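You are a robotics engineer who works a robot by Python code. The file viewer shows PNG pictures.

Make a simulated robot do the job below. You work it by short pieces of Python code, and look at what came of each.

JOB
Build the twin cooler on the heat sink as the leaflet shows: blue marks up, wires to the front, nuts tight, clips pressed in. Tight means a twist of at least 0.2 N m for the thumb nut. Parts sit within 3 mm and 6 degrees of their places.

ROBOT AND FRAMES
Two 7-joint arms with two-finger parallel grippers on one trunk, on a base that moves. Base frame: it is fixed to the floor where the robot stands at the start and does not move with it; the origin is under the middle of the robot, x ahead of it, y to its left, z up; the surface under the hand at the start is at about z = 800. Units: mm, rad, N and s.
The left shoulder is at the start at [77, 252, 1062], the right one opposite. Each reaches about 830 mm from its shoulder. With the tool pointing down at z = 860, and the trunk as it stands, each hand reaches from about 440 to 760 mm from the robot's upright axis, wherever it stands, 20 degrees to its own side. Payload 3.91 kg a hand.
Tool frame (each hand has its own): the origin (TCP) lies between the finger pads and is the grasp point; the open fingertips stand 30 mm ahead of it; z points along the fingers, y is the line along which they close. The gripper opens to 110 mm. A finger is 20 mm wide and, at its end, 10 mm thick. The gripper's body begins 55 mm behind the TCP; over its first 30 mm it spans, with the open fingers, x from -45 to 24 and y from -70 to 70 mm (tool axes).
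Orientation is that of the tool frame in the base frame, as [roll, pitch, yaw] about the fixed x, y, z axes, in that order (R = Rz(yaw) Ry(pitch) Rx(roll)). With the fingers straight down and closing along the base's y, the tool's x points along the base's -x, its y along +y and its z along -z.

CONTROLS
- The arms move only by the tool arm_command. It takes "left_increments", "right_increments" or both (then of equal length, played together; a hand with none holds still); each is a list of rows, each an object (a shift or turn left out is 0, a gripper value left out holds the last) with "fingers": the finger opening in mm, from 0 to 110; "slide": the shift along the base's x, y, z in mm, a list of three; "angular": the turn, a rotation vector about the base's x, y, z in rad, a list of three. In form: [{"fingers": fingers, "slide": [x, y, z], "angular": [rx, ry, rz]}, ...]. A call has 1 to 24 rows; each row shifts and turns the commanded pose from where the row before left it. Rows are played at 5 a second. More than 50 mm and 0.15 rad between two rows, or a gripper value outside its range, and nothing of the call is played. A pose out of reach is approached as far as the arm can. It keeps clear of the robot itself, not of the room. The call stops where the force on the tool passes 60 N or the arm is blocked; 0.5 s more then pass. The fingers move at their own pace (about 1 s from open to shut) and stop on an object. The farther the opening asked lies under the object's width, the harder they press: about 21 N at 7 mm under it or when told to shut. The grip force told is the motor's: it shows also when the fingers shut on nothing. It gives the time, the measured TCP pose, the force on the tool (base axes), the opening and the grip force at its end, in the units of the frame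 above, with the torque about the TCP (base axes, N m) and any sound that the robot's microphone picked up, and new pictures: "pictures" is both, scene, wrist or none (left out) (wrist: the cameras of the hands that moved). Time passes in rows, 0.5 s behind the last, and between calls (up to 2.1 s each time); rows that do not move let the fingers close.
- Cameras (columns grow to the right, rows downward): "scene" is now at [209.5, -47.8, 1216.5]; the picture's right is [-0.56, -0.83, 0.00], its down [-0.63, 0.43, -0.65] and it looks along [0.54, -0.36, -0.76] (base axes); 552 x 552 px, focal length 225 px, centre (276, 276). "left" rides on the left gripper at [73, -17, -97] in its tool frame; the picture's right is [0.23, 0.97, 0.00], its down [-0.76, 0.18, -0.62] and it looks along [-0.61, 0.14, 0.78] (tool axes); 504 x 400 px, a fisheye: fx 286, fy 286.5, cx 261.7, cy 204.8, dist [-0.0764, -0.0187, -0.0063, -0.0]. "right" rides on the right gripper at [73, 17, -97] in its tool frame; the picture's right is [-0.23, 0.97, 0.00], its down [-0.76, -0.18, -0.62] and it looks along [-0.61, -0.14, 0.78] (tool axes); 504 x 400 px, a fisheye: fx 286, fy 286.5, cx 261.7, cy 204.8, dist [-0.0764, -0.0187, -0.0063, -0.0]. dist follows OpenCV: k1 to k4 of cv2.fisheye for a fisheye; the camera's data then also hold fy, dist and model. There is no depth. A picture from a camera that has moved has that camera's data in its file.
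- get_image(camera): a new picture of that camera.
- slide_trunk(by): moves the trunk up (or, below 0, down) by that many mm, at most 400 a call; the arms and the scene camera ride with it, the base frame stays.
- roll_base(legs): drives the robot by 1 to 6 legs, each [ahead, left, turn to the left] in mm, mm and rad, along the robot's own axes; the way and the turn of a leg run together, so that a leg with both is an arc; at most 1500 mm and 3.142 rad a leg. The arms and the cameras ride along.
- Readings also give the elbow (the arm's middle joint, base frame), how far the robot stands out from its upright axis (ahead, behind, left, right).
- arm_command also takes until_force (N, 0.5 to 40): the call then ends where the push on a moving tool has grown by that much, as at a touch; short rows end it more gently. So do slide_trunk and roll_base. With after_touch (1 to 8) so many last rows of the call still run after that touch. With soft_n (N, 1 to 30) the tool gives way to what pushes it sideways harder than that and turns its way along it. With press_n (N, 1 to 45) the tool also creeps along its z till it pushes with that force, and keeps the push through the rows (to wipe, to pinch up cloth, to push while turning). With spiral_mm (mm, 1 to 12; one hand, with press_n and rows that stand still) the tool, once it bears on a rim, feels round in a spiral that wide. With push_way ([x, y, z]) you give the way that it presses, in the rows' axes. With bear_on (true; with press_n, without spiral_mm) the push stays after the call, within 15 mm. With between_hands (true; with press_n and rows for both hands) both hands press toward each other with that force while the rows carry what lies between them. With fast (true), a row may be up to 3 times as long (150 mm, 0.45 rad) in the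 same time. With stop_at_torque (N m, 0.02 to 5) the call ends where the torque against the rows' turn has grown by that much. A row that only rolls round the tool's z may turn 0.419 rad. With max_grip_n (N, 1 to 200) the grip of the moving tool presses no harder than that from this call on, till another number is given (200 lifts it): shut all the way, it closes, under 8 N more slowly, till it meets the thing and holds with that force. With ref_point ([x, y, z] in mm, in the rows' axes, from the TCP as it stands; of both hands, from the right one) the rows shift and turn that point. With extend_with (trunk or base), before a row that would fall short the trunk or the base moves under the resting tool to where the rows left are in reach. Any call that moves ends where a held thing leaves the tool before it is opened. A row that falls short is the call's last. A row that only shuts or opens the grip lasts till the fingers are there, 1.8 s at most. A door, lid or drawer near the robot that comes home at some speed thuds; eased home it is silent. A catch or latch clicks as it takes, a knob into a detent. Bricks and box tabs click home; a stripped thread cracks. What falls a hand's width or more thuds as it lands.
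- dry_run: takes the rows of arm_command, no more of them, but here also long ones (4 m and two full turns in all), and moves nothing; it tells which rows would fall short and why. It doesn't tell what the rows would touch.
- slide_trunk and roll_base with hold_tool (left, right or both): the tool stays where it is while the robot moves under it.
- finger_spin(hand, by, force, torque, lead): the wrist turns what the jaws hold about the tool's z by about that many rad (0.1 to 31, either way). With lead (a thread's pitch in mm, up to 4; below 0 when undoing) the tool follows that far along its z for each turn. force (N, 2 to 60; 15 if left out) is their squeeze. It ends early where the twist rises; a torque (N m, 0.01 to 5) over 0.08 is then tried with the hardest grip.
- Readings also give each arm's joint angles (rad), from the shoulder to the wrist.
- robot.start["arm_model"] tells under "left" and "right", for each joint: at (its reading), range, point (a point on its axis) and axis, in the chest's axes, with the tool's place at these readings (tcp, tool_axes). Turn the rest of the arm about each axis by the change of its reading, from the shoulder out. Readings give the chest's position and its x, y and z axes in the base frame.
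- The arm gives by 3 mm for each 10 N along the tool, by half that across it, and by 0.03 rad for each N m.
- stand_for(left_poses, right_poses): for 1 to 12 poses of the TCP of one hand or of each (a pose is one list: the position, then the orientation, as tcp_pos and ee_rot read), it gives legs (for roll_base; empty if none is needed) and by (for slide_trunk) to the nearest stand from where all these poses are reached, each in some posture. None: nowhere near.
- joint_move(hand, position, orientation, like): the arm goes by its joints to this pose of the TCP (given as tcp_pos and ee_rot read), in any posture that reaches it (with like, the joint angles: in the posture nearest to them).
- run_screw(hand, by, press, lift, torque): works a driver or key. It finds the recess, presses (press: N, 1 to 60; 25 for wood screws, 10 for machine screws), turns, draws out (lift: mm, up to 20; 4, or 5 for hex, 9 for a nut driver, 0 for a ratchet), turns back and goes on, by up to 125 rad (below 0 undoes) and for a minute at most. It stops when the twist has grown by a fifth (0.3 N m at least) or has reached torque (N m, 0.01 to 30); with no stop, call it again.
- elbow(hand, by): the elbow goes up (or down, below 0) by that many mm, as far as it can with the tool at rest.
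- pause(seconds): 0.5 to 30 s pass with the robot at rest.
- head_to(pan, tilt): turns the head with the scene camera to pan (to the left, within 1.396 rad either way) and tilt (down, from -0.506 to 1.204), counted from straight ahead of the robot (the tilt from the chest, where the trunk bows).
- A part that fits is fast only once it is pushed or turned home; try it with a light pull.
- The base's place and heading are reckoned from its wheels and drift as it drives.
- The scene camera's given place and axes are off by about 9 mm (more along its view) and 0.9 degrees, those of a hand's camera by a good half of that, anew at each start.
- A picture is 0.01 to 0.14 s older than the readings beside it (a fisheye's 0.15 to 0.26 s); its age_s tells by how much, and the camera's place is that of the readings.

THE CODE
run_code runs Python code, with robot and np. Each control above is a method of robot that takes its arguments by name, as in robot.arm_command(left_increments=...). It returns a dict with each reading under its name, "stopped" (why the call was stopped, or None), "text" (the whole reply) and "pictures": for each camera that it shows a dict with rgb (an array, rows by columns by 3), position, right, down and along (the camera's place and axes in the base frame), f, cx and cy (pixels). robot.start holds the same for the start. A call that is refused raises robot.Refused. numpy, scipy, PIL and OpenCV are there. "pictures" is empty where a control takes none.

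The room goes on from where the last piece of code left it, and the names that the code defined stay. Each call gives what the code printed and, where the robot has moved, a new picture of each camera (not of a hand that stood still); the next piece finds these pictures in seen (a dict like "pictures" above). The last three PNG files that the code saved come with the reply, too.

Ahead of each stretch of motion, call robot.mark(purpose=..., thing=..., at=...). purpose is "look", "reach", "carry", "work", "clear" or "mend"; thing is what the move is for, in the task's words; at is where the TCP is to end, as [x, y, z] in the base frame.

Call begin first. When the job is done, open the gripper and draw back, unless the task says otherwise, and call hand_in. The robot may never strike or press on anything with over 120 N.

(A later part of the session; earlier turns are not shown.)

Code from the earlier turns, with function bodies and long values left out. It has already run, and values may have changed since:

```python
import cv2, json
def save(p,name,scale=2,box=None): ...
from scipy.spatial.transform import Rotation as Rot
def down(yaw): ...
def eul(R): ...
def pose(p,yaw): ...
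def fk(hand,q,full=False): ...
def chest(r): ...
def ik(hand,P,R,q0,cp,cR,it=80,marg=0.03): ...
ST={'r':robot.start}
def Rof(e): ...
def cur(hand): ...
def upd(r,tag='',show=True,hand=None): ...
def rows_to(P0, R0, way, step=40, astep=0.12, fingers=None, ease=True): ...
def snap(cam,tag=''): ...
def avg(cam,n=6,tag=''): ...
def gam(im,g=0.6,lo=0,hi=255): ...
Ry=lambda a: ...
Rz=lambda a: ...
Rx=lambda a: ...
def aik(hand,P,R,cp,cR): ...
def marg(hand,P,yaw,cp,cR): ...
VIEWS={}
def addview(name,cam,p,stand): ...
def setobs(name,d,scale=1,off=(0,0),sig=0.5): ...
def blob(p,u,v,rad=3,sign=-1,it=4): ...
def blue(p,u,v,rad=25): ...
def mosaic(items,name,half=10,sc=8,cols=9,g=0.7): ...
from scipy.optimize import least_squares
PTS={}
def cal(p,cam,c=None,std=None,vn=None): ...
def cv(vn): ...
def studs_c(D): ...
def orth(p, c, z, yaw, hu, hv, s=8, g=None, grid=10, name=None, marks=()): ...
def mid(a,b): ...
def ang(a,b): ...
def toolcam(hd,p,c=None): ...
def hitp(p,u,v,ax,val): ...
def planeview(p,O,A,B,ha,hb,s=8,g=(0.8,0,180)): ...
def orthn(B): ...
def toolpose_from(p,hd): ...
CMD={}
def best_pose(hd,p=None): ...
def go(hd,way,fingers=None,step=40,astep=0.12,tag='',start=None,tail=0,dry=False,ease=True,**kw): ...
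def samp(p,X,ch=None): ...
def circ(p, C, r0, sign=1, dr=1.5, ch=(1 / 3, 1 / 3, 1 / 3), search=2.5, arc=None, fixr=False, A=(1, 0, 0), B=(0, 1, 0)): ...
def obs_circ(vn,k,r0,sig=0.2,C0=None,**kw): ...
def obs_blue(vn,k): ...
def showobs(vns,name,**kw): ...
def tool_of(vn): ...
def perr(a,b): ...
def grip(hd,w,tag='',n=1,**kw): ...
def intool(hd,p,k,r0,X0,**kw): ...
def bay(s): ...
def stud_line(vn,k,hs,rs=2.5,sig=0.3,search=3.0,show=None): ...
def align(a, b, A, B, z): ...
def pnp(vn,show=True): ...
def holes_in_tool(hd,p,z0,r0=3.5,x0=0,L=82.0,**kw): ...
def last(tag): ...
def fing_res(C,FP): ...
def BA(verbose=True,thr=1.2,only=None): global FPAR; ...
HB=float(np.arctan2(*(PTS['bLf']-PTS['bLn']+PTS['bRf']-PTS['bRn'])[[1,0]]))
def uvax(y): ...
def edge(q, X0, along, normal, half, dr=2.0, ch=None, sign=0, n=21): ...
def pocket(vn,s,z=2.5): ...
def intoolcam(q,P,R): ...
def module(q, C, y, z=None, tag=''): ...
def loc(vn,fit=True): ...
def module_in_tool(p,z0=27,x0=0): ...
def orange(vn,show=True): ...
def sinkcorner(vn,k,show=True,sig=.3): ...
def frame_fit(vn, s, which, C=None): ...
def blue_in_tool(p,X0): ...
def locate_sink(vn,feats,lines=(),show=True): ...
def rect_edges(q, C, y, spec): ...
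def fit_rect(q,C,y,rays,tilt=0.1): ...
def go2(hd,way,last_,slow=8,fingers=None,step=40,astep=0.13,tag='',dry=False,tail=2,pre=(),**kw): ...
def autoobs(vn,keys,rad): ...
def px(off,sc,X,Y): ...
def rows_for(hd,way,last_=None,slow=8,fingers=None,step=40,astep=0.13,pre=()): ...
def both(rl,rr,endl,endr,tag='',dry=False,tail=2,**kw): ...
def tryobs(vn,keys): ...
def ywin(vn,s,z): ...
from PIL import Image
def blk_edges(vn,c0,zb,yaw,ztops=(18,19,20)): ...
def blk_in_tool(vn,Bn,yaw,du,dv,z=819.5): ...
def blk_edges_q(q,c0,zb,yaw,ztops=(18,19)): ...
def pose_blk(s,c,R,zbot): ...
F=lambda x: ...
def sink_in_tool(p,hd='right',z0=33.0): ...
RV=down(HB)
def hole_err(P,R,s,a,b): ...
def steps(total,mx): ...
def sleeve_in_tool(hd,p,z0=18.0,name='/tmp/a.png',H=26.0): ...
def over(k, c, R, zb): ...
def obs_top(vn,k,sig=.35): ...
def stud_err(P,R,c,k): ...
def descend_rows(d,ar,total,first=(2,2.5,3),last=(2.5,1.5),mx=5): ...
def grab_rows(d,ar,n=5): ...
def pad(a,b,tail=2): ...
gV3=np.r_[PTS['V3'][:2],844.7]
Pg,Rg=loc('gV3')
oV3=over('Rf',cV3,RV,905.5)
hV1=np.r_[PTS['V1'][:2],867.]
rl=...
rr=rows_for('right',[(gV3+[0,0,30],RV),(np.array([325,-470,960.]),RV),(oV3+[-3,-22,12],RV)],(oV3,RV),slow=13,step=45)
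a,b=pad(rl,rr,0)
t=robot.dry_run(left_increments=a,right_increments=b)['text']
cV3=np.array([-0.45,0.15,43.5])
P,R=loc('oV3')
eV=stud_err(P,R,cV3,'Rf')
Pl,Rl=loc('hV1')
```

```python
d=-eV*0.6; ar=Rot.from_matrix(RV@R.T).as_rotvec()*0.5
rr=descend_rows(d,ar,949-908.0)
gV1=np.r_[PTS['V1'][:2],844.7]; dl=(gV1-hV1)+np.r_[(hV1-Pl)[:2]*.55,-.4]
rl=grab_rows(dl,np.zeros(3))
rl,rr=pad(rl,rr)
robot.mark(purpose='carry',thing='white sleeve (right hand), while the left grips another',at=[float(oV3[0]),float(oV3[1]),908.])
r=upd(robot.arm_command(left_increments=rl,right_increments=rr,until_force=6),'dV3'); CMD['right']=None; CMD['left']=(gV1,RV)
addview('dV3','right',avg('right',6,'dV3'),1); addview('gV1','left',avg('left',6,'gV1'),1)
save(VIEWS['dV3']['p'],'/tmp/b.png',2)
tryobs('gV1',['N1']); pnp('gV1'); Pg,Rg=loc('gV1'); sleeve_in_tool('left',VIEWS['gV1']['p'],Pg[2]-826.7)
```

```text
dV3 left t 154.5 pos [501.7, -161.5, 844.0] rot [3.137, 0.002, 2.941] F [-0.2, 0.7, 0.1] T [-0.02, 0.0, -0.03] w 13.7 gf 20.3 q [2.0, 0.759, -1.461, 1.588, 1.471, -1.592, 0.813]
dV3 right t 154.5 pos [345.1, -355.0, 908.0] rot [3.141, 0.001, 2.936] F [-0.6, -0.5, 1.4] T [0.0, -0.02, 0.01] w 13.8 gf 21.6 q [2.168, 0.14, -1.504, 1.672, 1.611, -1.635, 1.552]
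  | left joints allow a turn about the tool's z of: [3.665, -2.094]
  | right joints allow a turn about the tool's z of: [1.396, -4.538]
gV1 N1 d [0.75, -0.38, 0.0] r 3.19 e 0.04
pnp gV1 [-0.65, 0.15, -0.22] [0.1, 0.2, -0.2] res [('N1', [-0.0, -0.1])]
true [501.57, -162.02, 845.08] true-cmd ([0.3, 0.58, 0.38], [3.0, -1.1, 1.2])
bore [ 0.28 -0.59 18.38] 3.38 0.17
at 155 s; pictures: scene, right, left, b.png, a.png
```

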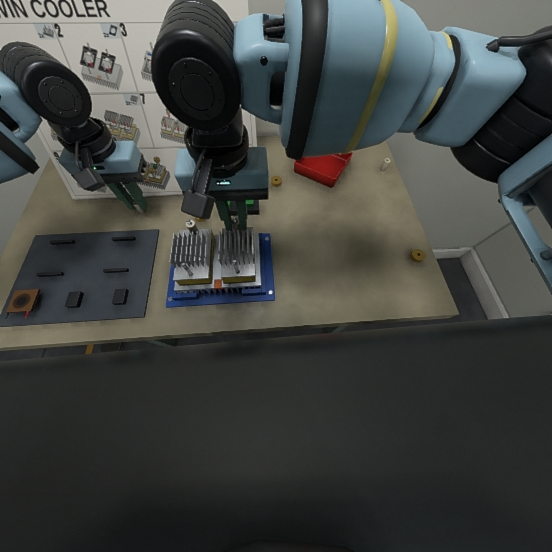

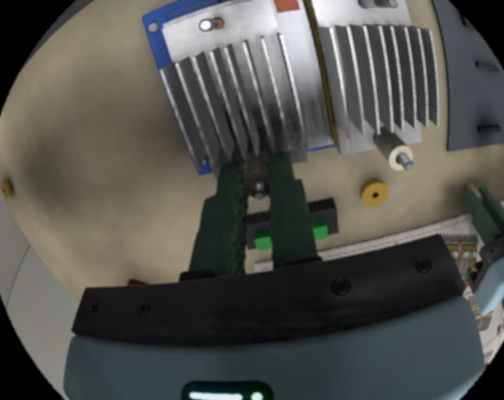

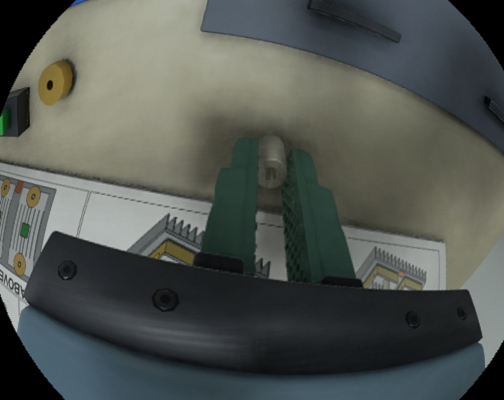

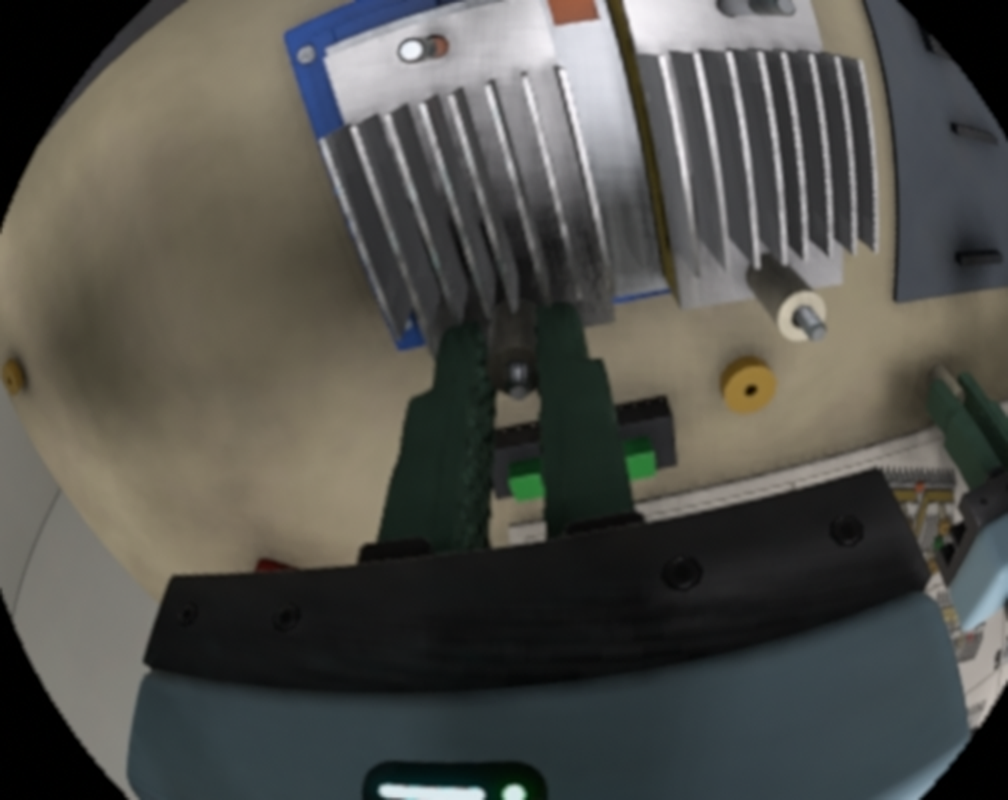

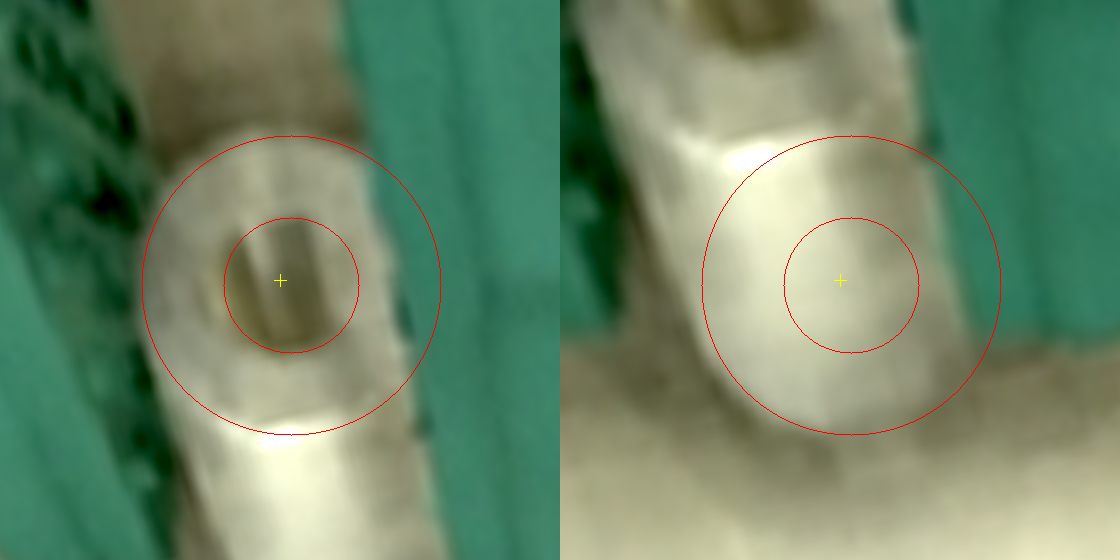

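```python
cV1=np.array([0.15,-0.1,44.3]); oV1=over('Ln',cV1,RV,905.5)
CMD['right']=(np.array([345.8,-353.8,908.0+32]),RV); PTS.pop('V1',None)
hV4=np.r_[PTS['V4'][:2],868.]
rr=[{'fingers':28.},{'slide':[0,0,12.]},{'slide':[0,0,20.]}]+rows_for('right',[(np.array([385,-480,945.]),RV),(hV4+[-5,14,28],RV)],(hV4,RV),slow=16,step=46)
rl=rows_for('left',[(gV1+[0,0,30],RV),(np.array([380,-185,960.]),RV),(oV1+[8,20,12],RV)],(oV1,RV),slow=13,step=35,pre=[{}]*2)
a,b=pad(rl,rr,0); t=robot.dry_run(left_increments=a,right_increments=b)['text']; print(len(rl),len(rr),t)
if t.startswith('every row'):
    robot.mark(purpose='carry',thing='white sleeve (left hand), while the right reaches for the last',at=F(oV1))
    r=both(rl,rr,(oV1,RV),(hV4,RV),tag='oV1',tail=3)
    addview('oV1','left',avg('left',6,'oV1'),1); addview('hV4','right',avg('right',6,'hV4'),1)
    save(VIEWS['oV1']['p'],'/tmp/c.png',2); save(VIEWS['hV4']['p'],'/tmp/b.png',2)
    sleeve_in_tool('left',VIEWS['oV1']['p'],18.3)
```

```text
14 15 every row is in reach
oV1 left t 158.6 pos [283.6, -263.1, 950.8] rot [3.137, 0.002, 2.941] F [-0.1, -0.5, 0.5] T [0.03, 0.0, -0.01] w 13.7 gf 20.9 q [2.218, 0.609, -1.398, 2.236, 1.766, -1.703, 1.635]
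oV1 right t 158.6 pos [484.4, -747.3, 868.0] rot [3.141, 0.002, 2.936] F [0.7, -0.3, 0.0] T [0.02, -0.01, 0.0] w 28.5 gf 0.0 q [2.08, 0.606, -1.487, 1.014, 1.508, -1.593, 0.421]
  | left joints allow a turn about the tool's z of: [4.538, -1.396]
  | right joints allow a turn about the tool's z of: [2.443, -3.316]
left err ([2.61, -0.57, 1.0], [4.1, -2.9, 1.5])
right err ([-0.12, 2.14, 0.0], [0.2, -2.1, -3.5])
bore [ 0.17  0.   18.3 ] 3.41 0.12
at 159 s; pictures: scene, right, left, c.png, b.png, a.png
```

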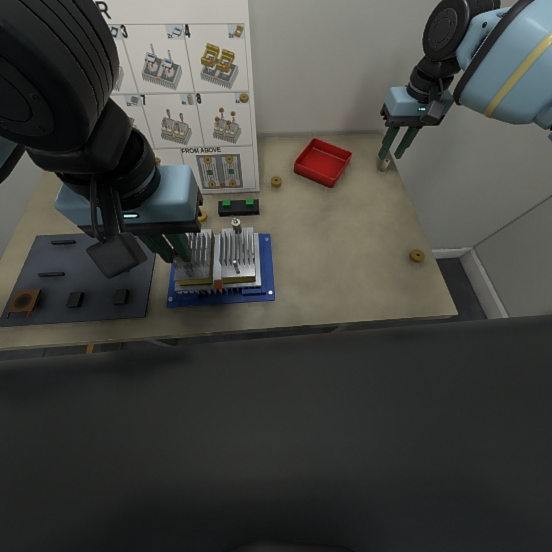

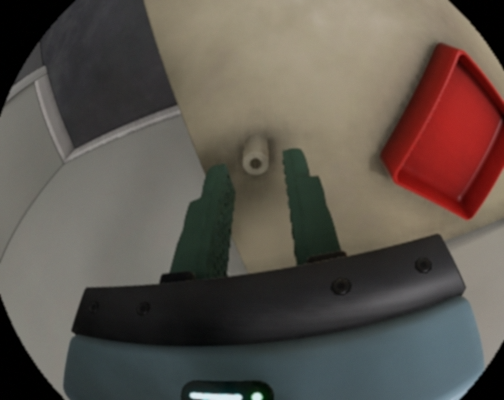

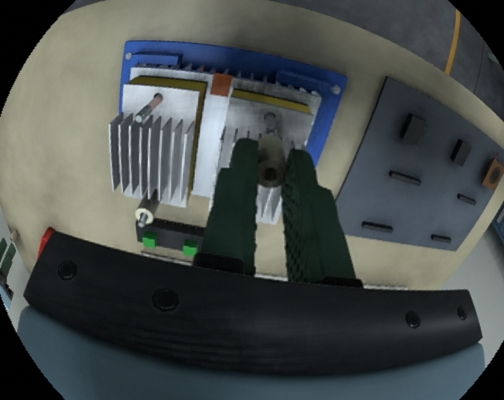

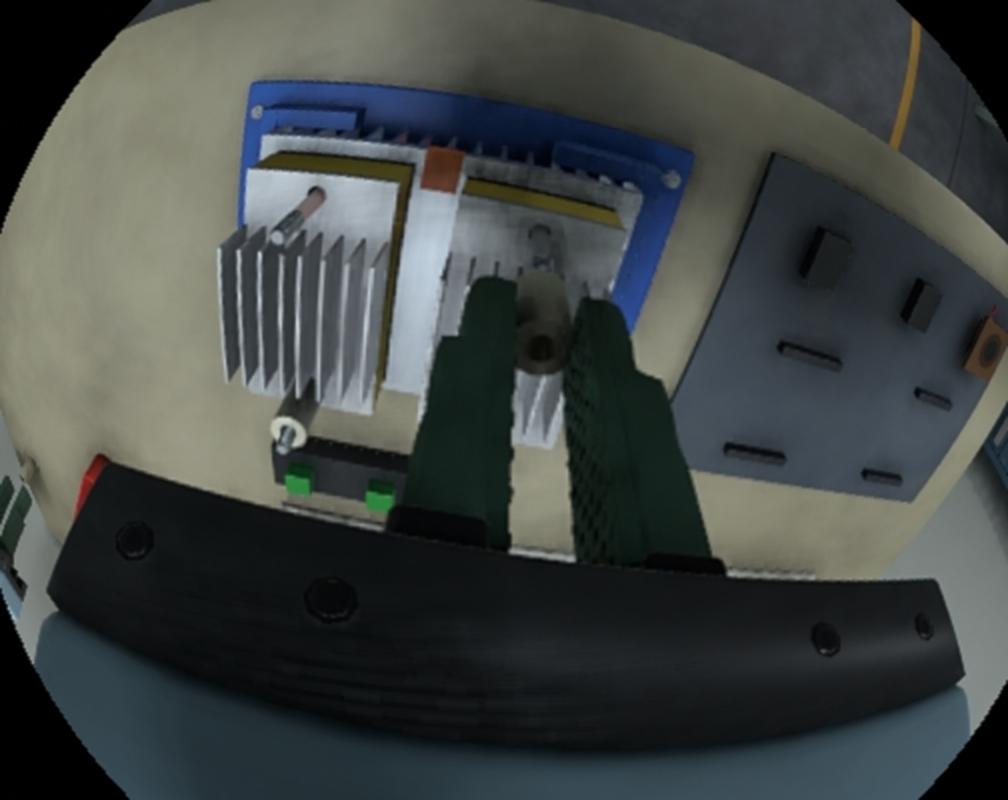

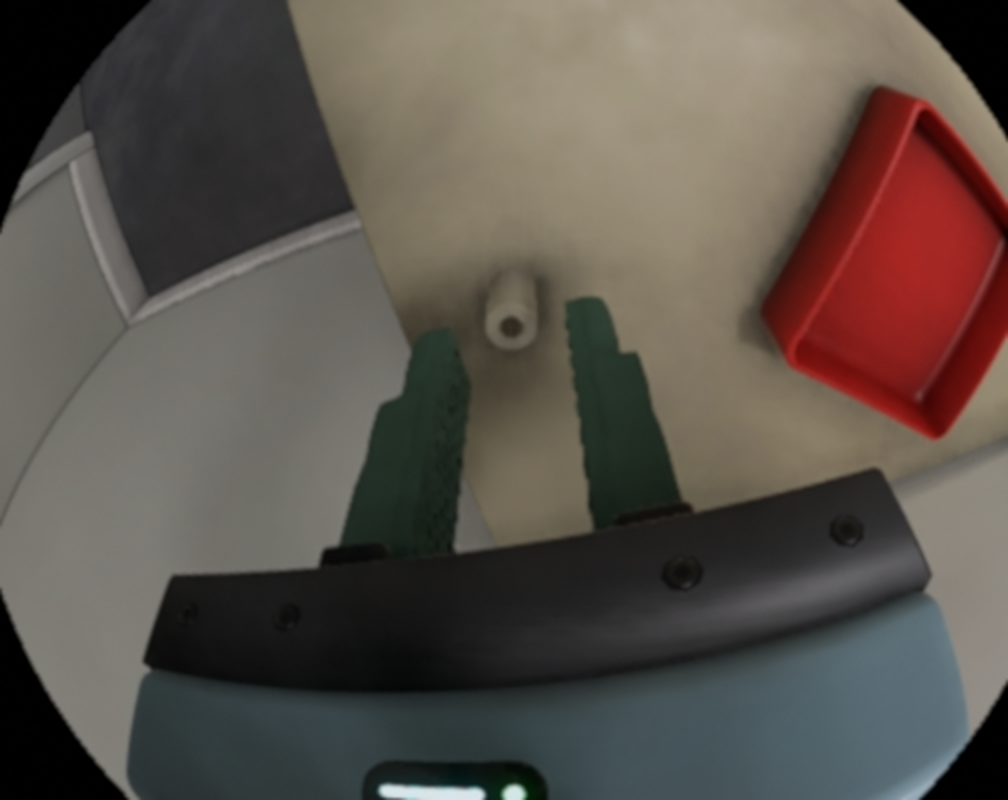

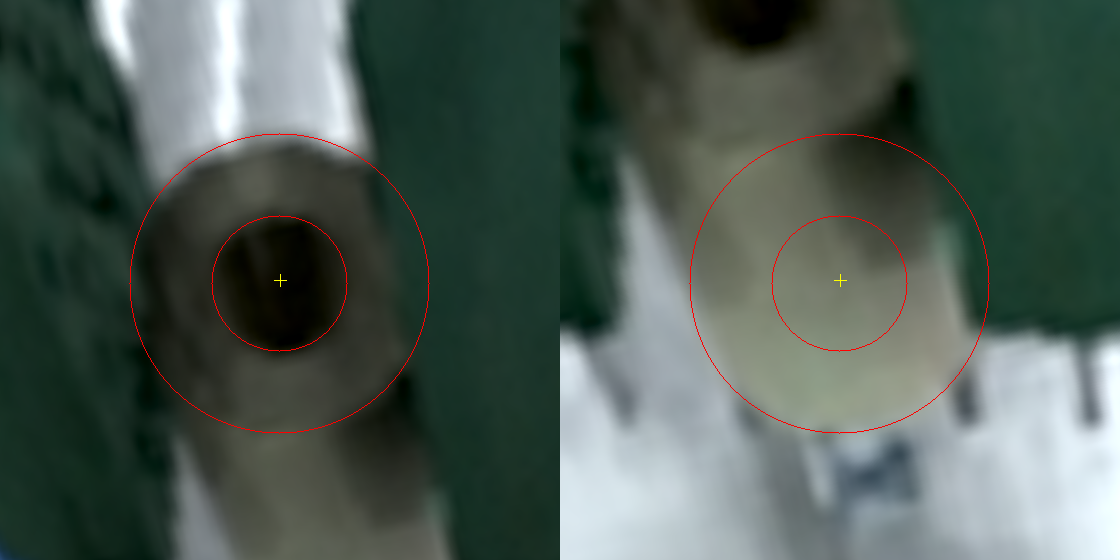

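```python
print(ST['r']['chest position'],ST['r']['head pan, tilt'],ST['r']['robot x, y, heading'],ST['r']['trunk travel left (down, up)'])
P,R=locate_sink('oV1',['wRn','wLn','O','cRn','cLn'],[('Rn',[42,50,58])])
for k in ['Rn']: obs_top('oV1',k)
pnp('oV1'); P,R=loc('oV1'); eV=stud_err(P,R,cV1,'Ln')
obs_circ('hV4','V4',3.4,search=4,sig=.25); pnp('hV4'); Pr,Rr=loc('hV4')
showobs(['oV1','hV4'],'/tmp/b.png')
```

```text
[-45.4, -316.7, 1076.1] [-0.101, 1.14] [-102.6, -308.2, -0.187] [-325.0, 189.0]
oV1 wRn d [0.49, 0.9, 0.0] r 3.24 e 0.08
oV1 wLn d [0.17, 0.13, 0.0] r 3.98 e 0.22
oV1 orange [275.85, -293.55, 836.3] [273.12, -306.79, 836.3]
oV1 cRn [0.43, 0.09, 0.0]
oV1 cLn [0.68, 0.24, 0.0]
oV1 Rn [(-0.08, 5.59), (-0.13, 5.71), (-0.05, 5.72)]
pnp oV1 [-0.84, -0.5, 0.72] [0.0, -0.4, -0.1] res [('wRn', [-0.0, 0.2]), ('wLn', [0.1, 0.4]), ('Ol', [0.1, -0.1]), ('Or', [-0.1, -0.0]), ('cRn', [-0.0, -0.1]), ('cLn', [-0.1, -0.4])]
true [281.99, -264.11, 951.68] true-cmd ([1.0, -1.59, 1.88], [4.1, -3.4, 0.5])
oV1 top Rn [ 0.36 -0.13  0.  ] 2.06 0.1
pnp oV1 [-0.95, -0.45, 0.58] [-0.1, -0.9, -0.2] res [('wRn', [-0.1, 0.2]), ('wLn', [0.2, 0.5]), ('Ol', [0.1, -0.0]), ('Or', [-0.1, 0.0]), ('cRn', [-0.1, -0.1]), ('cLn', [-0.1, -0.4]), ('tRn', [0.0, -0.4])]
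true [281.93, -264.09, 951.57] true-cmd ([0.93, -1.56, 1.77], [3.9, -3.8, 0.4])
part-stud u,v,z 1.36 -1.14 6.83
hV4 V4 d [0.69, 0.79, 0.0] r 3.29 e 0.07
pnp hV4 [-0.59, -0.76, -0.1] [-0.2, 0.2, -0.2] res [('V4', [-0.0, -0.0])]
true [483.9, -747.76, 868.33] true-cmd ([-0.62, 1.69, 0.33], [1.5, -1.1, -4.4])
at 159 s; pictures: b.png
```

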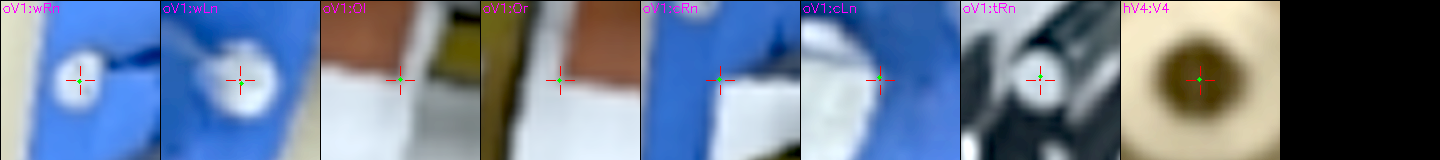

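```python
d=-eV*0.62; ar=Rot.from_matrix(RV@R.T).as_rotvec()*0.5
rl=descend_rows(d,ar,949.8-908.3,first=(2.5,3,3))
gV4=np.r_[PTS['V4'][:2],844.7]; dr=(gV4-hV4)+np.r_[(hV4-Pr)[:2]*.55,0]
rr=grab_rows(dr,np.zeros(3))
rl,rr=pad(rl,rr)
robot.mark(purpose='carry',thing='white sleeve (left hand), while the right grips the last',at=[float(oV1[0]),float(oV1[1]),909.])
r=upd(robot.arm_command(left_increments=rl,right_increments=rr,until_force=6),'dV1'); CMD['left']=None; CMD['right']=(gV4,RV)
addview('dV1','left',avg('left',6,'dV1'),1); addview('gV4','right',avg('right',6,'gV4'),1)
save(VIEWS['dV1']['p'],'/tmp/b.png',2)
Pg,Rg=loc('gV4'); sleeve_in_tool('right',VIEWS['gV4']['p'],18.0)
```

```text
dV1 left t 161.4 pos [282.1, -262.0, 908.6] rot [3.137, 0.002, 2.941] F [-0.1, -0.4, 1.7] T [-0.01, 0.01, -0.01] w 13.7 gf 20.6 q [2.136, 0.623, -1.459, 2.269, 1.648, -1.66, 1.639]
dV1 right t 161.4 pos [483.8, -749.1, 845.9] rot [3.139, 0.002, 2.936] F [0.7, -0.5, -0.7] T [0.0, 0.03, 0.0] w 13.6 gf 21.0 q [2.04, 0.606, -1.487, 1.004, 1.492, -1.557, 0.412]
  | left joints allow a turn about the tool's z of: [4.538, -1.396]
  | right joints allow a turn about the tool's z of: [2.618, -3.316]
true [485.06, -751.0, 845.47] true-cmd ([0.54, -1.55, 0.77], [0.8, -1.4, -3.5])
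bore [-0.38  0.29 18.  ] 3.29 0.26
at 161 s; pictures: scene, right, left, b.png, a.png
```

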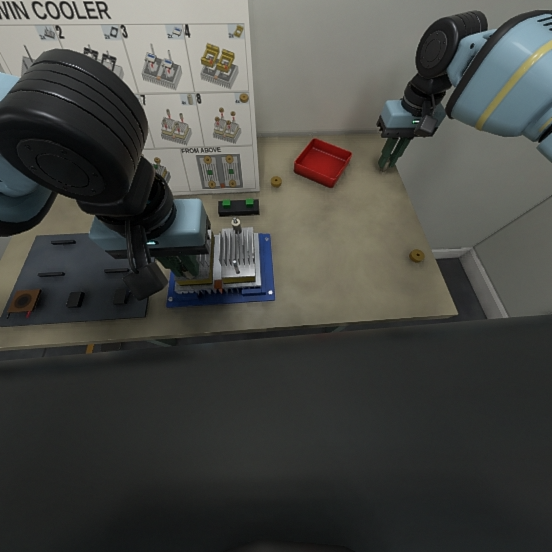

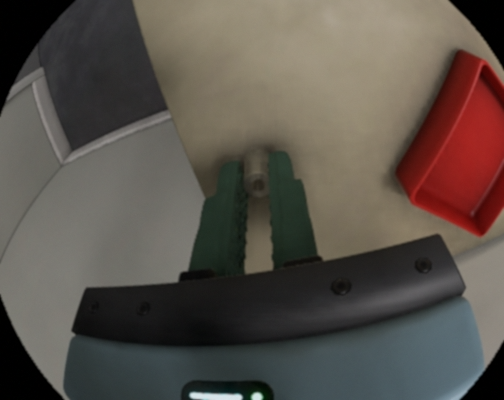

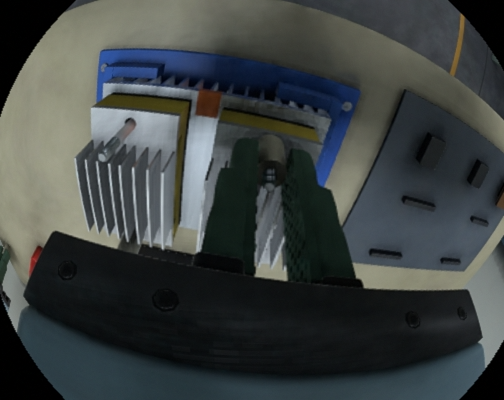

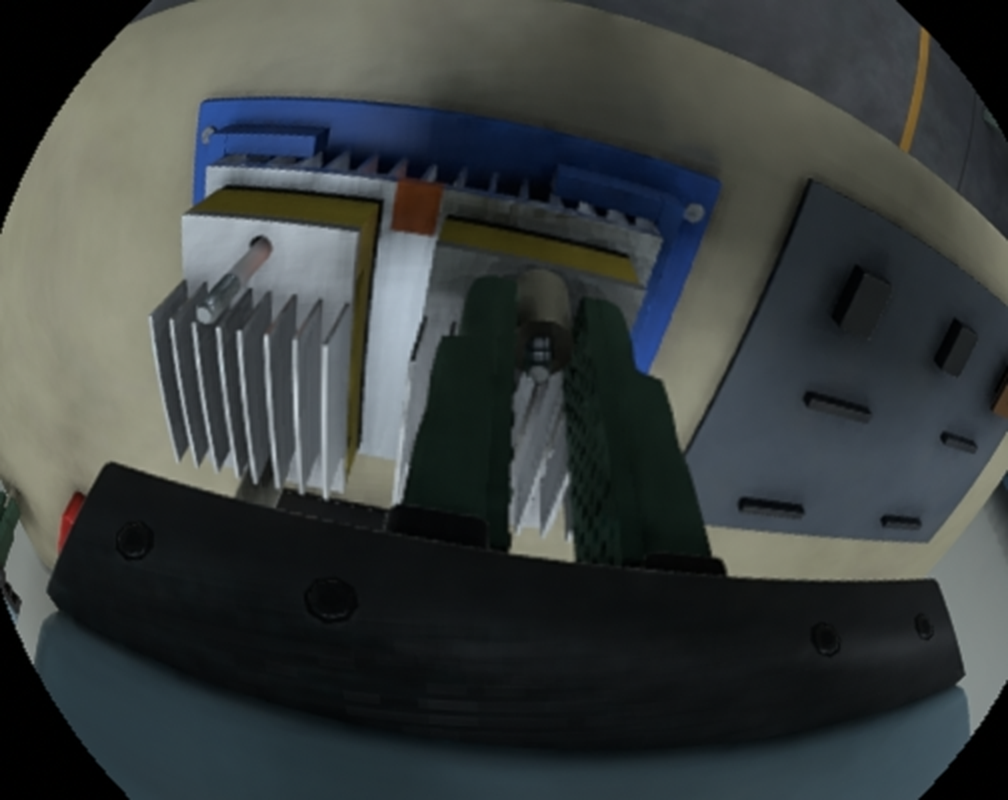

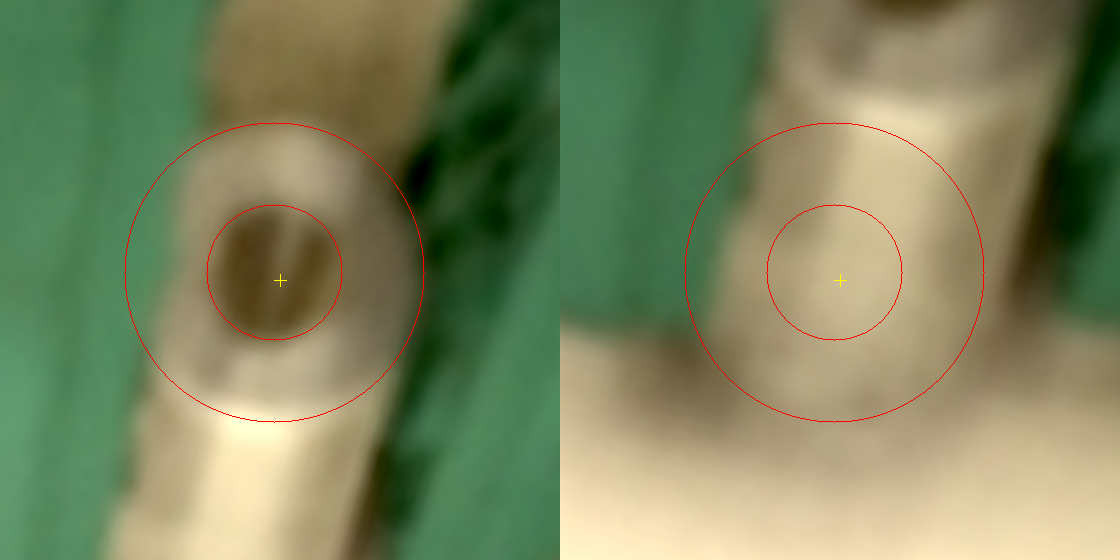

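```python
def pose6(P,R): return F(P)+F(eul(R))
N4=PTS['N4']
for yaw in [HB,HB-np.pi/2,HB-0.8,0.1,0.5]:
    print(round(yaw,2),robot.stand_for(left_poses=[pose6([N4[0],N4[1],833],down(yaw)),pose6([N4[0],N4[1],880],down(yaw))]))
L=[pose6([N4[0],N4[1],833],down(HB-0.5)),pose6([N4[0],N4[1],870],down(HB-0.5))]+[pose6([*PTS['t'+k][:2],z],RV) for k in ['Ln','Lf'] for z in (920,950)]
Rr_=[pose6([*PTS['t'+k][:2],z],RV) for k in ['Rn','Rf'] for z in (920,950)]
print(robot.stand_for(left_poses=L,right_poses=Rr_))
print(ST['r']['stands out'],VIEWS['sE']['p']['position'])
```

```text
-0.2 {'stopped': None, 'text': 'legs: [[225.0, 0.0, 0.0]]\nby: 0.0', 'legs': [[225.0, 0.0, 0.0]], 'by': 0.0, 'pictures': {}}
-1.77 {'stopped': None, 'text': 'legs: [[225.0, 0.0, 0.0]]\nby: 0.0', 'legs': [[225.0, 0.0, 0.0]], 'by': 0.0, 'pictures': {}}
-1.0 {'stopped': None, 'text': 'legs: [[225.0, 0.0, 0.0]]\nby: 0.0', 'legs': [[225.0, 0.0, 0.0]], 'by': 0.0, 'pictures': {}}
0.1 {'stopped': None, 'text': 'legs: [[225.0, 0.0, 0.0]]\nby: 0.0', 'legs': [[225.0, 0.0, 0.0]], 'by': 0.0, 'pictures': {}}
0.5 {'stopped': None, 'text': 'legs: [[225.0, 0.0, 0.0]]\nby: 0.0', 'legs': [[225.0, 0.0, 0.0]], 'by': 0.0, 'pictures': {}}
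{'stopped': None, 'text': 'legs: [[150.0, 150.0, 0.0], [0.0, 0.0, -0.262]]\nby: 100.0', 'legs': [[150.0, 150.0, 0.0], [0.0, 0.0, -0.262]], 'by': 100.0, 'pictures': {}}
[710.0, 311.0, 487.0, 482.0] [  95.  -350.1 1196.7]
at 161 s; pictures: scene
```

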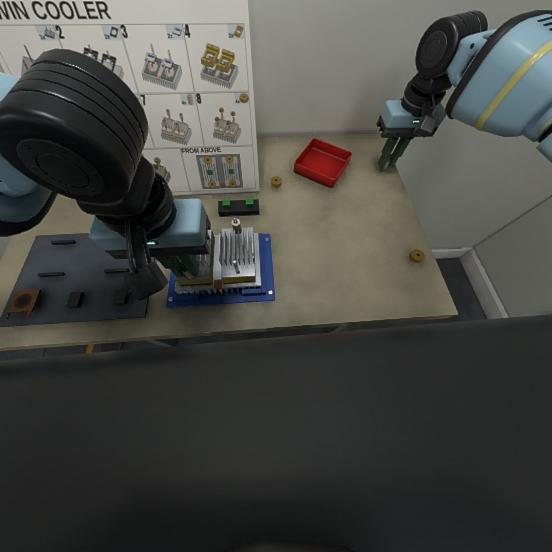

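```python
for k in ['wLf','N2']: VIEWS['dV2']['obs'].pop(k,None)
pnp('dV2')
tryobs('wV2',['wLf','N1','M3','N2']); pnp('wV2')
K0=np.array([455,-365,0.])
ims=[]
for vn in ['oV2','dV2','oHL','dHR']:
    ims.append(np.hstack([orth(cv(vn),K0,z,HB,30,100,3,g=(0.6,0,200)) for z in [801,821,835]]))
Image.fromarray(np.vstack(ims)).save('/tmp/a.png')
save(VIEWS['hV1']['p'],'/tmp/b.png',10,(0,40,110,140)); save(VIEWS['dV2']['p'],'/tmp/c.png',10,(105,165,225,245))
```

```text
pnp dV2 [-0.6, -0.07, -0.26] [0.0, 0.2, -0.1] res [('tRf', [0.0, -0.0])]
wV2 wLf d [-1.01, 0.44, 0.0] r 3.39 e 0.11
wV2 N1 d [-1.58, 0.71, 0.0] r 2.91 e 0.11
wV2 M3 d [-0.84, 0.81, 0.0] r 8.16 e 0.06
wV2 N2 d [-2.63, 1.32, 0.0] r 3.05 e 0.15
pnp wV2 [0.8, -0.24, 0.06] [-1.2, -0.8, 1.3] res [('wLf', [0.1, -0.2]), ('N1', [-0.1, 0.2]), ('M3', [-0.2, 0.0]), ('N2', [0.1, 0.4])]
at 161 s; pictures: a.png, b.png, c.png
```

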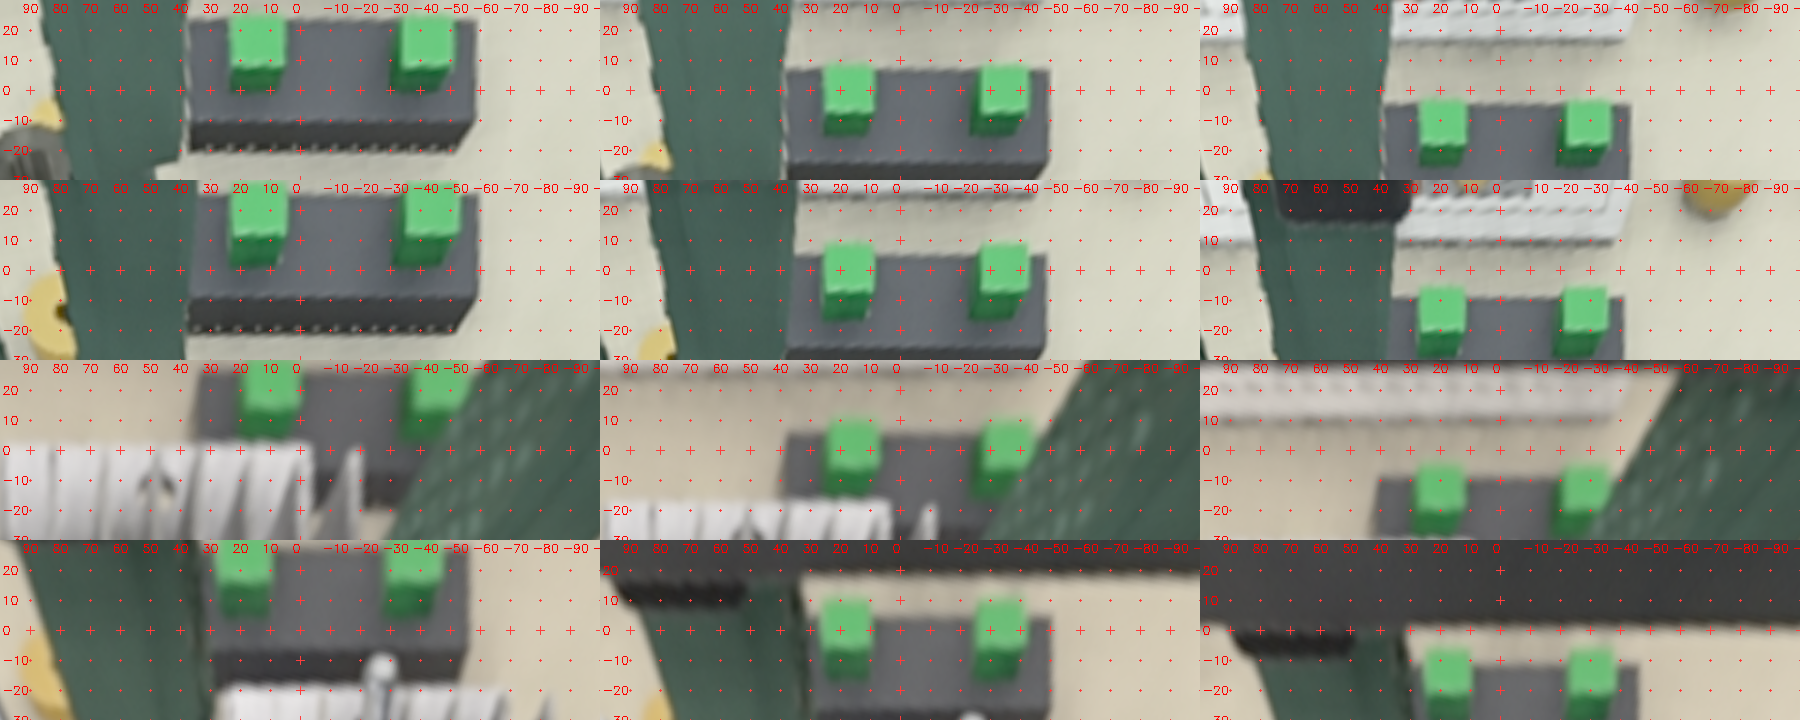

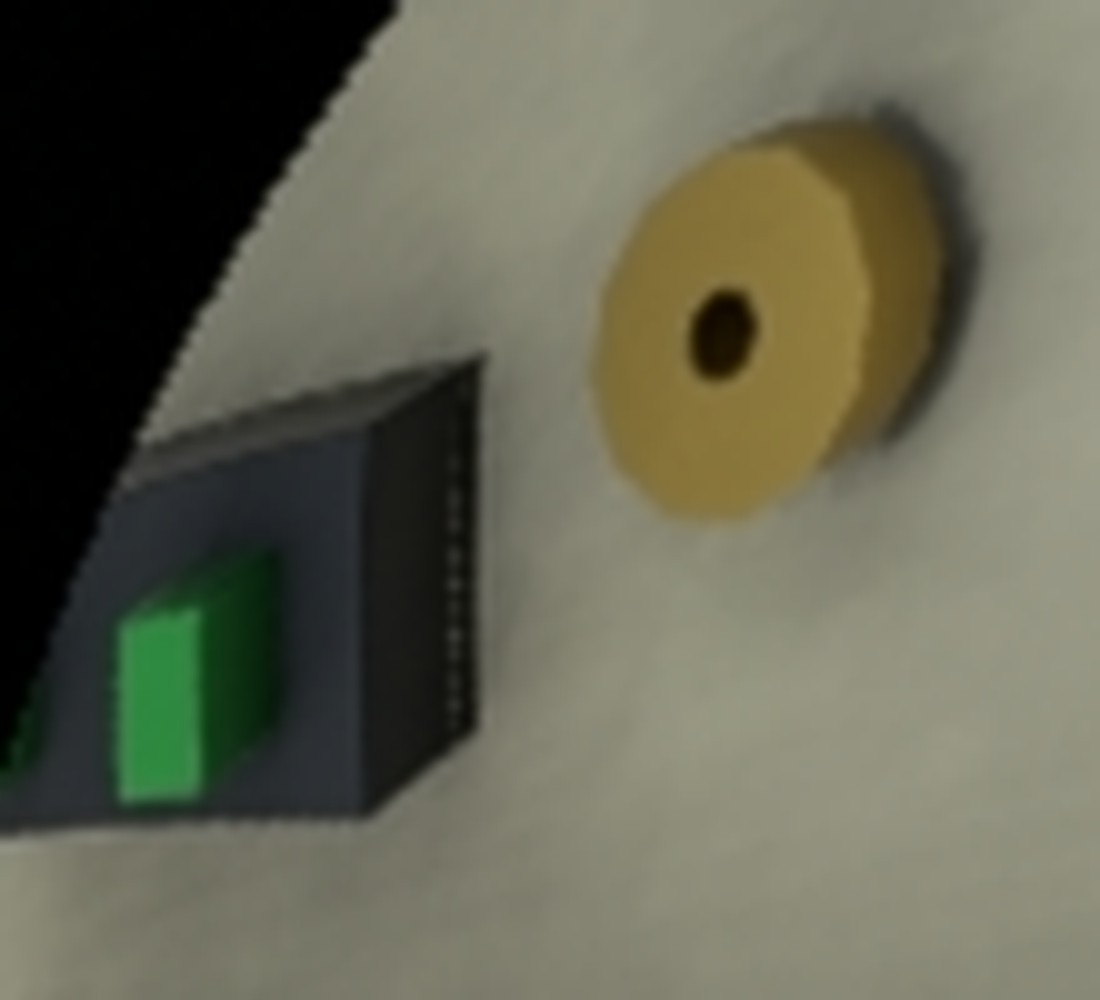

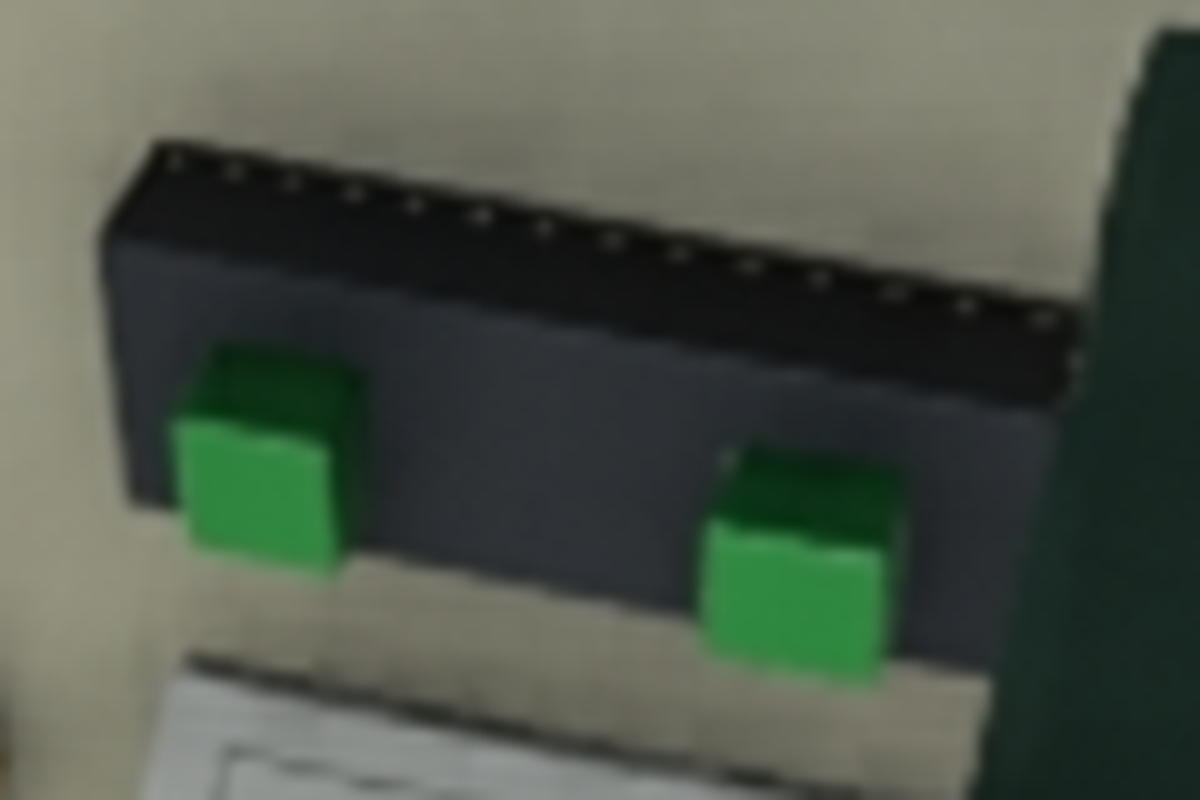

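```python
def nut_poly(q,C,show=None,ch=(0.5,0.3,-0.8)):
    th=np.radians(np.arange(0,360,2.)); D=np.c_[np.cos(th),np.sin(th),0*th]; rr_=np.arange(11,17,.04)
    G=samp(q,C+D[:,None,:]*rr_[None,:,None]); G=cv2.GaussianBlur(G,(15,1),3); dG=np.linalg.norm(np.gradient(G,axis=1),axis=2)
    pk=[]
    for g in dG: w=np.clip(g-0.7*g[5:-5].max(),0,None); w[:5]=0; w[-5:]=0; pk.append((w*rr_).sum()/w.sum())
    pk=np.array(pk); res=[]
    for n in (8,10,12,14,16,18):
        M=np.c_[np.ones(len(th)),np.cos(th),np.sin(th),np.cos(n*th),np.sin(n*th)]
        x=least_squares(lambda x:M@x-pk,[np.median(pk),0,0,0,0],loss='cauchy',f_scale=.15).x
        res.append((np.hypot(x[3],x[4]),n,x))
    amp,n,x=max(res,key=lambda a:a[0]); flat=(np.arctan2(x[4],x[3])+np.pi)/n
    print('n',n,'amp',round(amp,2),'r',round(x[0],2),'off',x[1:3].round(2),'flat normal at',round(flat%(2*np.pi/n),3),[round(a[0],2) for a in res])
    return flat,n
ims=[]
for vn,k in [('hV1','N1'),('gV1','N1'),('hV3','N3'),('gV3','N3'),('gB1','N4')]:
    nut_poly(cv(vn),PTS[k]); ims.append(orth(cv(vn),PTS[k],PTS[k][2],0,20,20,9,g=(0.8,0,200),grid=10))
Image.fromarray(np.hstack(ims)).save('/tmp/a.png')
q=cv('dV2'); save(VIEWS['dV2']['p'],'/tmp/b.png',16,(92,110,146,168))
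```

```text
n 12 amp 0.17 r 13.21 off [ 0.05 -0.05] flat normal at 0.239 [np.float64(0.04), np.float64(0.01), np.float64(0.17), np.float64(0.06), np.float64(0.02), np.float64(0.06)]
n 12 amp 0.14 r 13.28 off [-0.05  0.04] flat normal at 0.218 [np.float64(0.02), np.float64(0.03), np.float64(0.14), np.float64(0.03), np.float64(0.02), np.float64(0.05)]
n 12 amp 0.16 r 13.22 off [-0.1   0.25] flat normal at 0.254 [np.float64(0.02), np.float64(0.02), np.float64(0.16), np.float64(0.04), np.float64(0.04), np.float64(0.01)]
n 12 amp 0.14 r 13.16 off [0.02 0.08] flat normal at 0.259 [np.float64(0.06), np.float64(0.05), np.float64(0.14), np.float64(0.02), np.float64(0.02), np.float64(0.02)]
n 12 amp 0.16 r 13.25 off [0.15 0.05] flat normal at 0.063 [np.float64(0.07), np.float64(0.01), np.float64(0.16), np.float64(0.06), np.float64(0.07), np.float64(0.07)]
at 161 s; pictures: a.png, b.png
```

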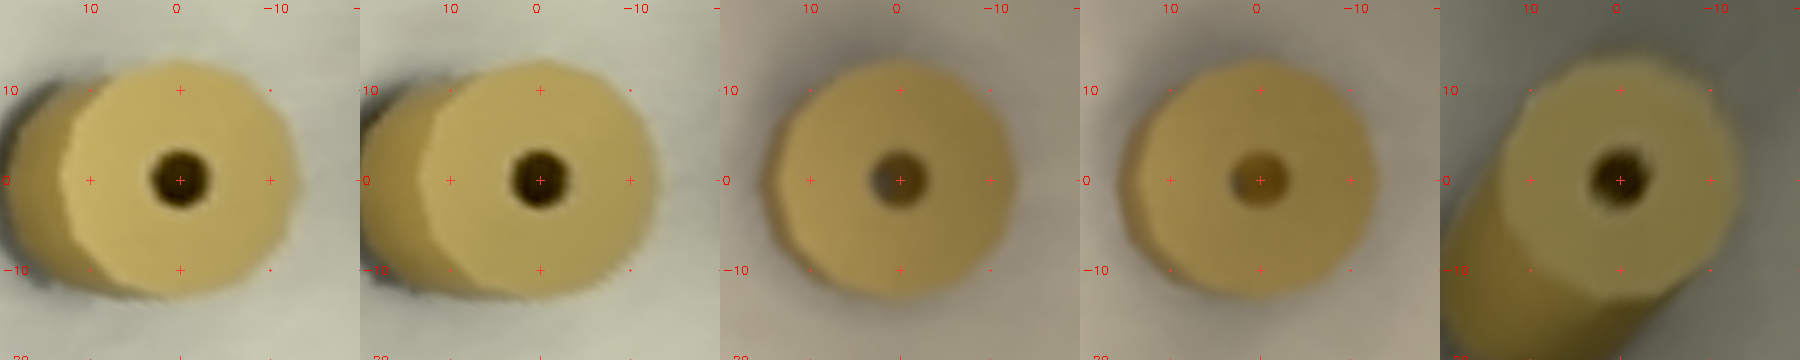

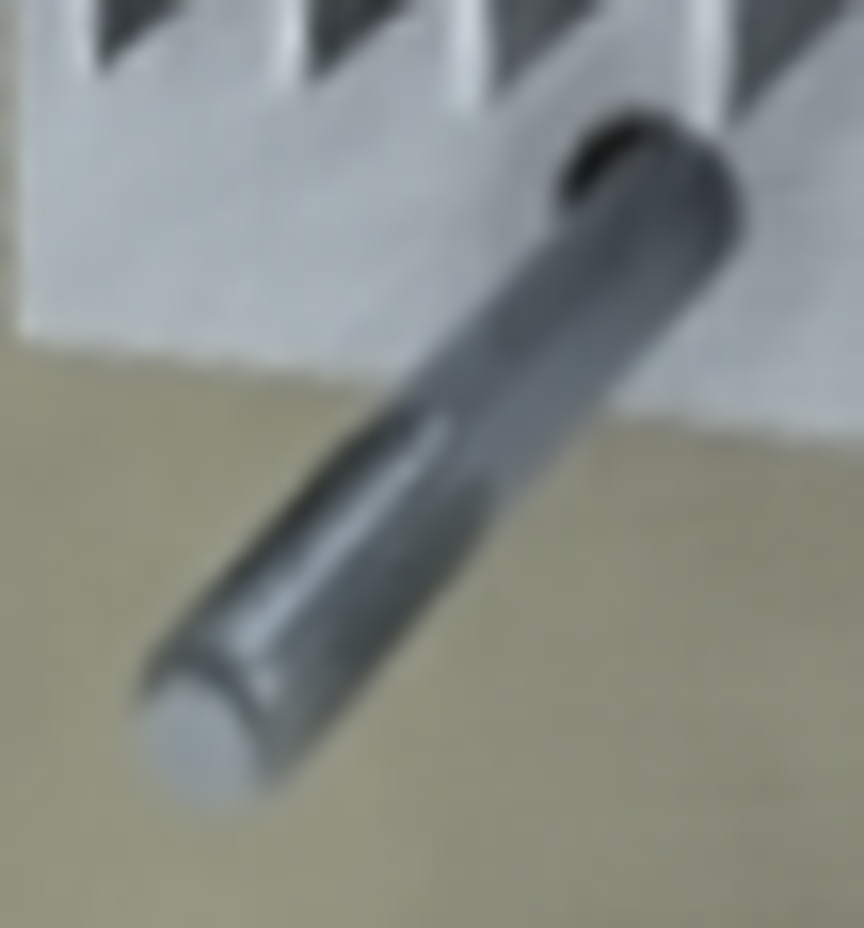

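```python
cV4=np.array([-0.35,0.2,44.0]); oV4=over('Rn',cV4,RV,905.5)
CMD['left']=(np.array([280.6,-261.7,908.3+32]),RV); PTS.pop('V4',None)
RN1=down(-0.294); hN1=np.r_[PTS['N1'][:2],854.]
rl=[{'fingers':28.},{'slide':[0,0,12.]},{'slide':[0,0,20.]}]+rows_for('left',[(np.array([360,-262,950.]),RV),(np.array([432,-280,938.]),RN1),(hN1+[0,0,30],RN1)],(hN1,RN1),slow=16,step=40,fingers=38)
CMD['right']=(gV4+[0.3,-.9,0],RV)
rr=rows_for('right',[(gV4+[0,0,32],RV),(np.array([320,-480,960.]),RV),(oV4+[5,-22,12],RV)],(oV4,RV),slow=13,step=45)
a,b=pad(rl,rr,0); t=robot.dry_run(left_increments=a,right_increments=b)['text']; print(len(rl),len(rr),t)
```

```text
12 14 every row is in reach
at 161 s; pictures: scene
```

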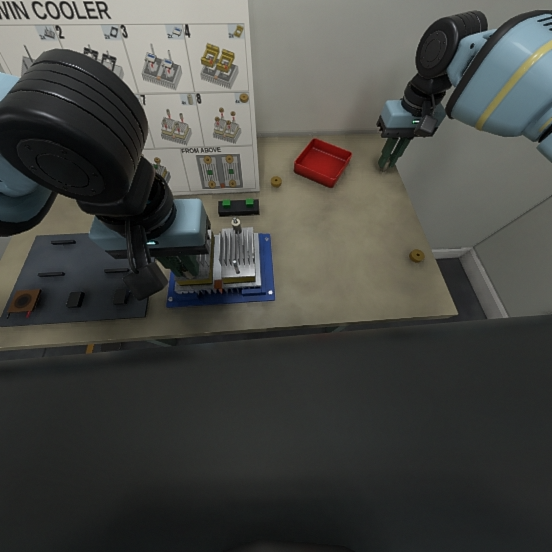

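```python
RN1=down(-0.817)
rl=[{'fingers':28.},{'slide':[0,0,12.]},{'slide':[0,0,20.]}]+rows_for('left',[(np.array([360,-262,950.]),down(-0.45)),(np.array([432,-280,938.]),down(-0.75)),(hN1+[0,0,30],RN1)],(hN1,RN1),slow=16,step=40,fingers=38)
a,b=pad(rl,rr,0); t=robot.dry_run(left_increments=a,right_increments=b)['text']; print(len(rl),len(rr),t)
if t.startswith('every row'):
    robot.mark(purpose='carry',thing='white sleeve (right hand), while the left reaches for a thumb nut',at=F(oV4))
    r=both(rl,rr,(hN1,RN1),(oV4,RV),tag='oV4',tail=3)
    addview('oV4','right',avg('right',6,'oV4'),1); addview('hN1','left',avg('left',6,'hN1'),1)
    save(VIEWS['oV4']['p'],'/tmp/c.png',2); save(VIEWS['hN1']['p'],'/tmp/b.png',2)
    sleeve_in_tool('right',VIEWS['oV4']['p'],18.0)
```

```text
12 14 every row is in reach
oV4 left t 164.9 pos [449.6, -285.4, 853.5] rot [-3.14, 0.001, 2.332] F [0.4, -0.5, 0.6] T [0.02, -0.03, -0.02] w 37.5 gf 0.0 q [2.042, 0.51, -1.499, 1.641, 1.494, -1.602, 0.508]
oV4 right t 164.9 pos [265.5, -337.2, 948.3] rot [3.139, 0.001, 2.936] F [-0.1, 0.1, 0.5] T [-0.01, 0.02, -0.04] w 13.6 gf 21.1 q [2.267, 0.134, -1.459, 1.915, 1.738, -1.646, 1.808]
  | left joints allow a turn about the tool's z of: [3.491, -2.443]
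  | right joints allow a turn about the tool's z of: [1.222, -4.712]
left err ([2.21, 0.52, -0.5], [-1.8, 0.5, 7.4])
right err ([0.3, 0.13, -1.2], [2.3, -1.5, -3.5])
bore [-0.53  0.09 18.  ] 3.3 0.1
at 165 s; pictures: scene, right, left, c.png, b.png, a.png
```

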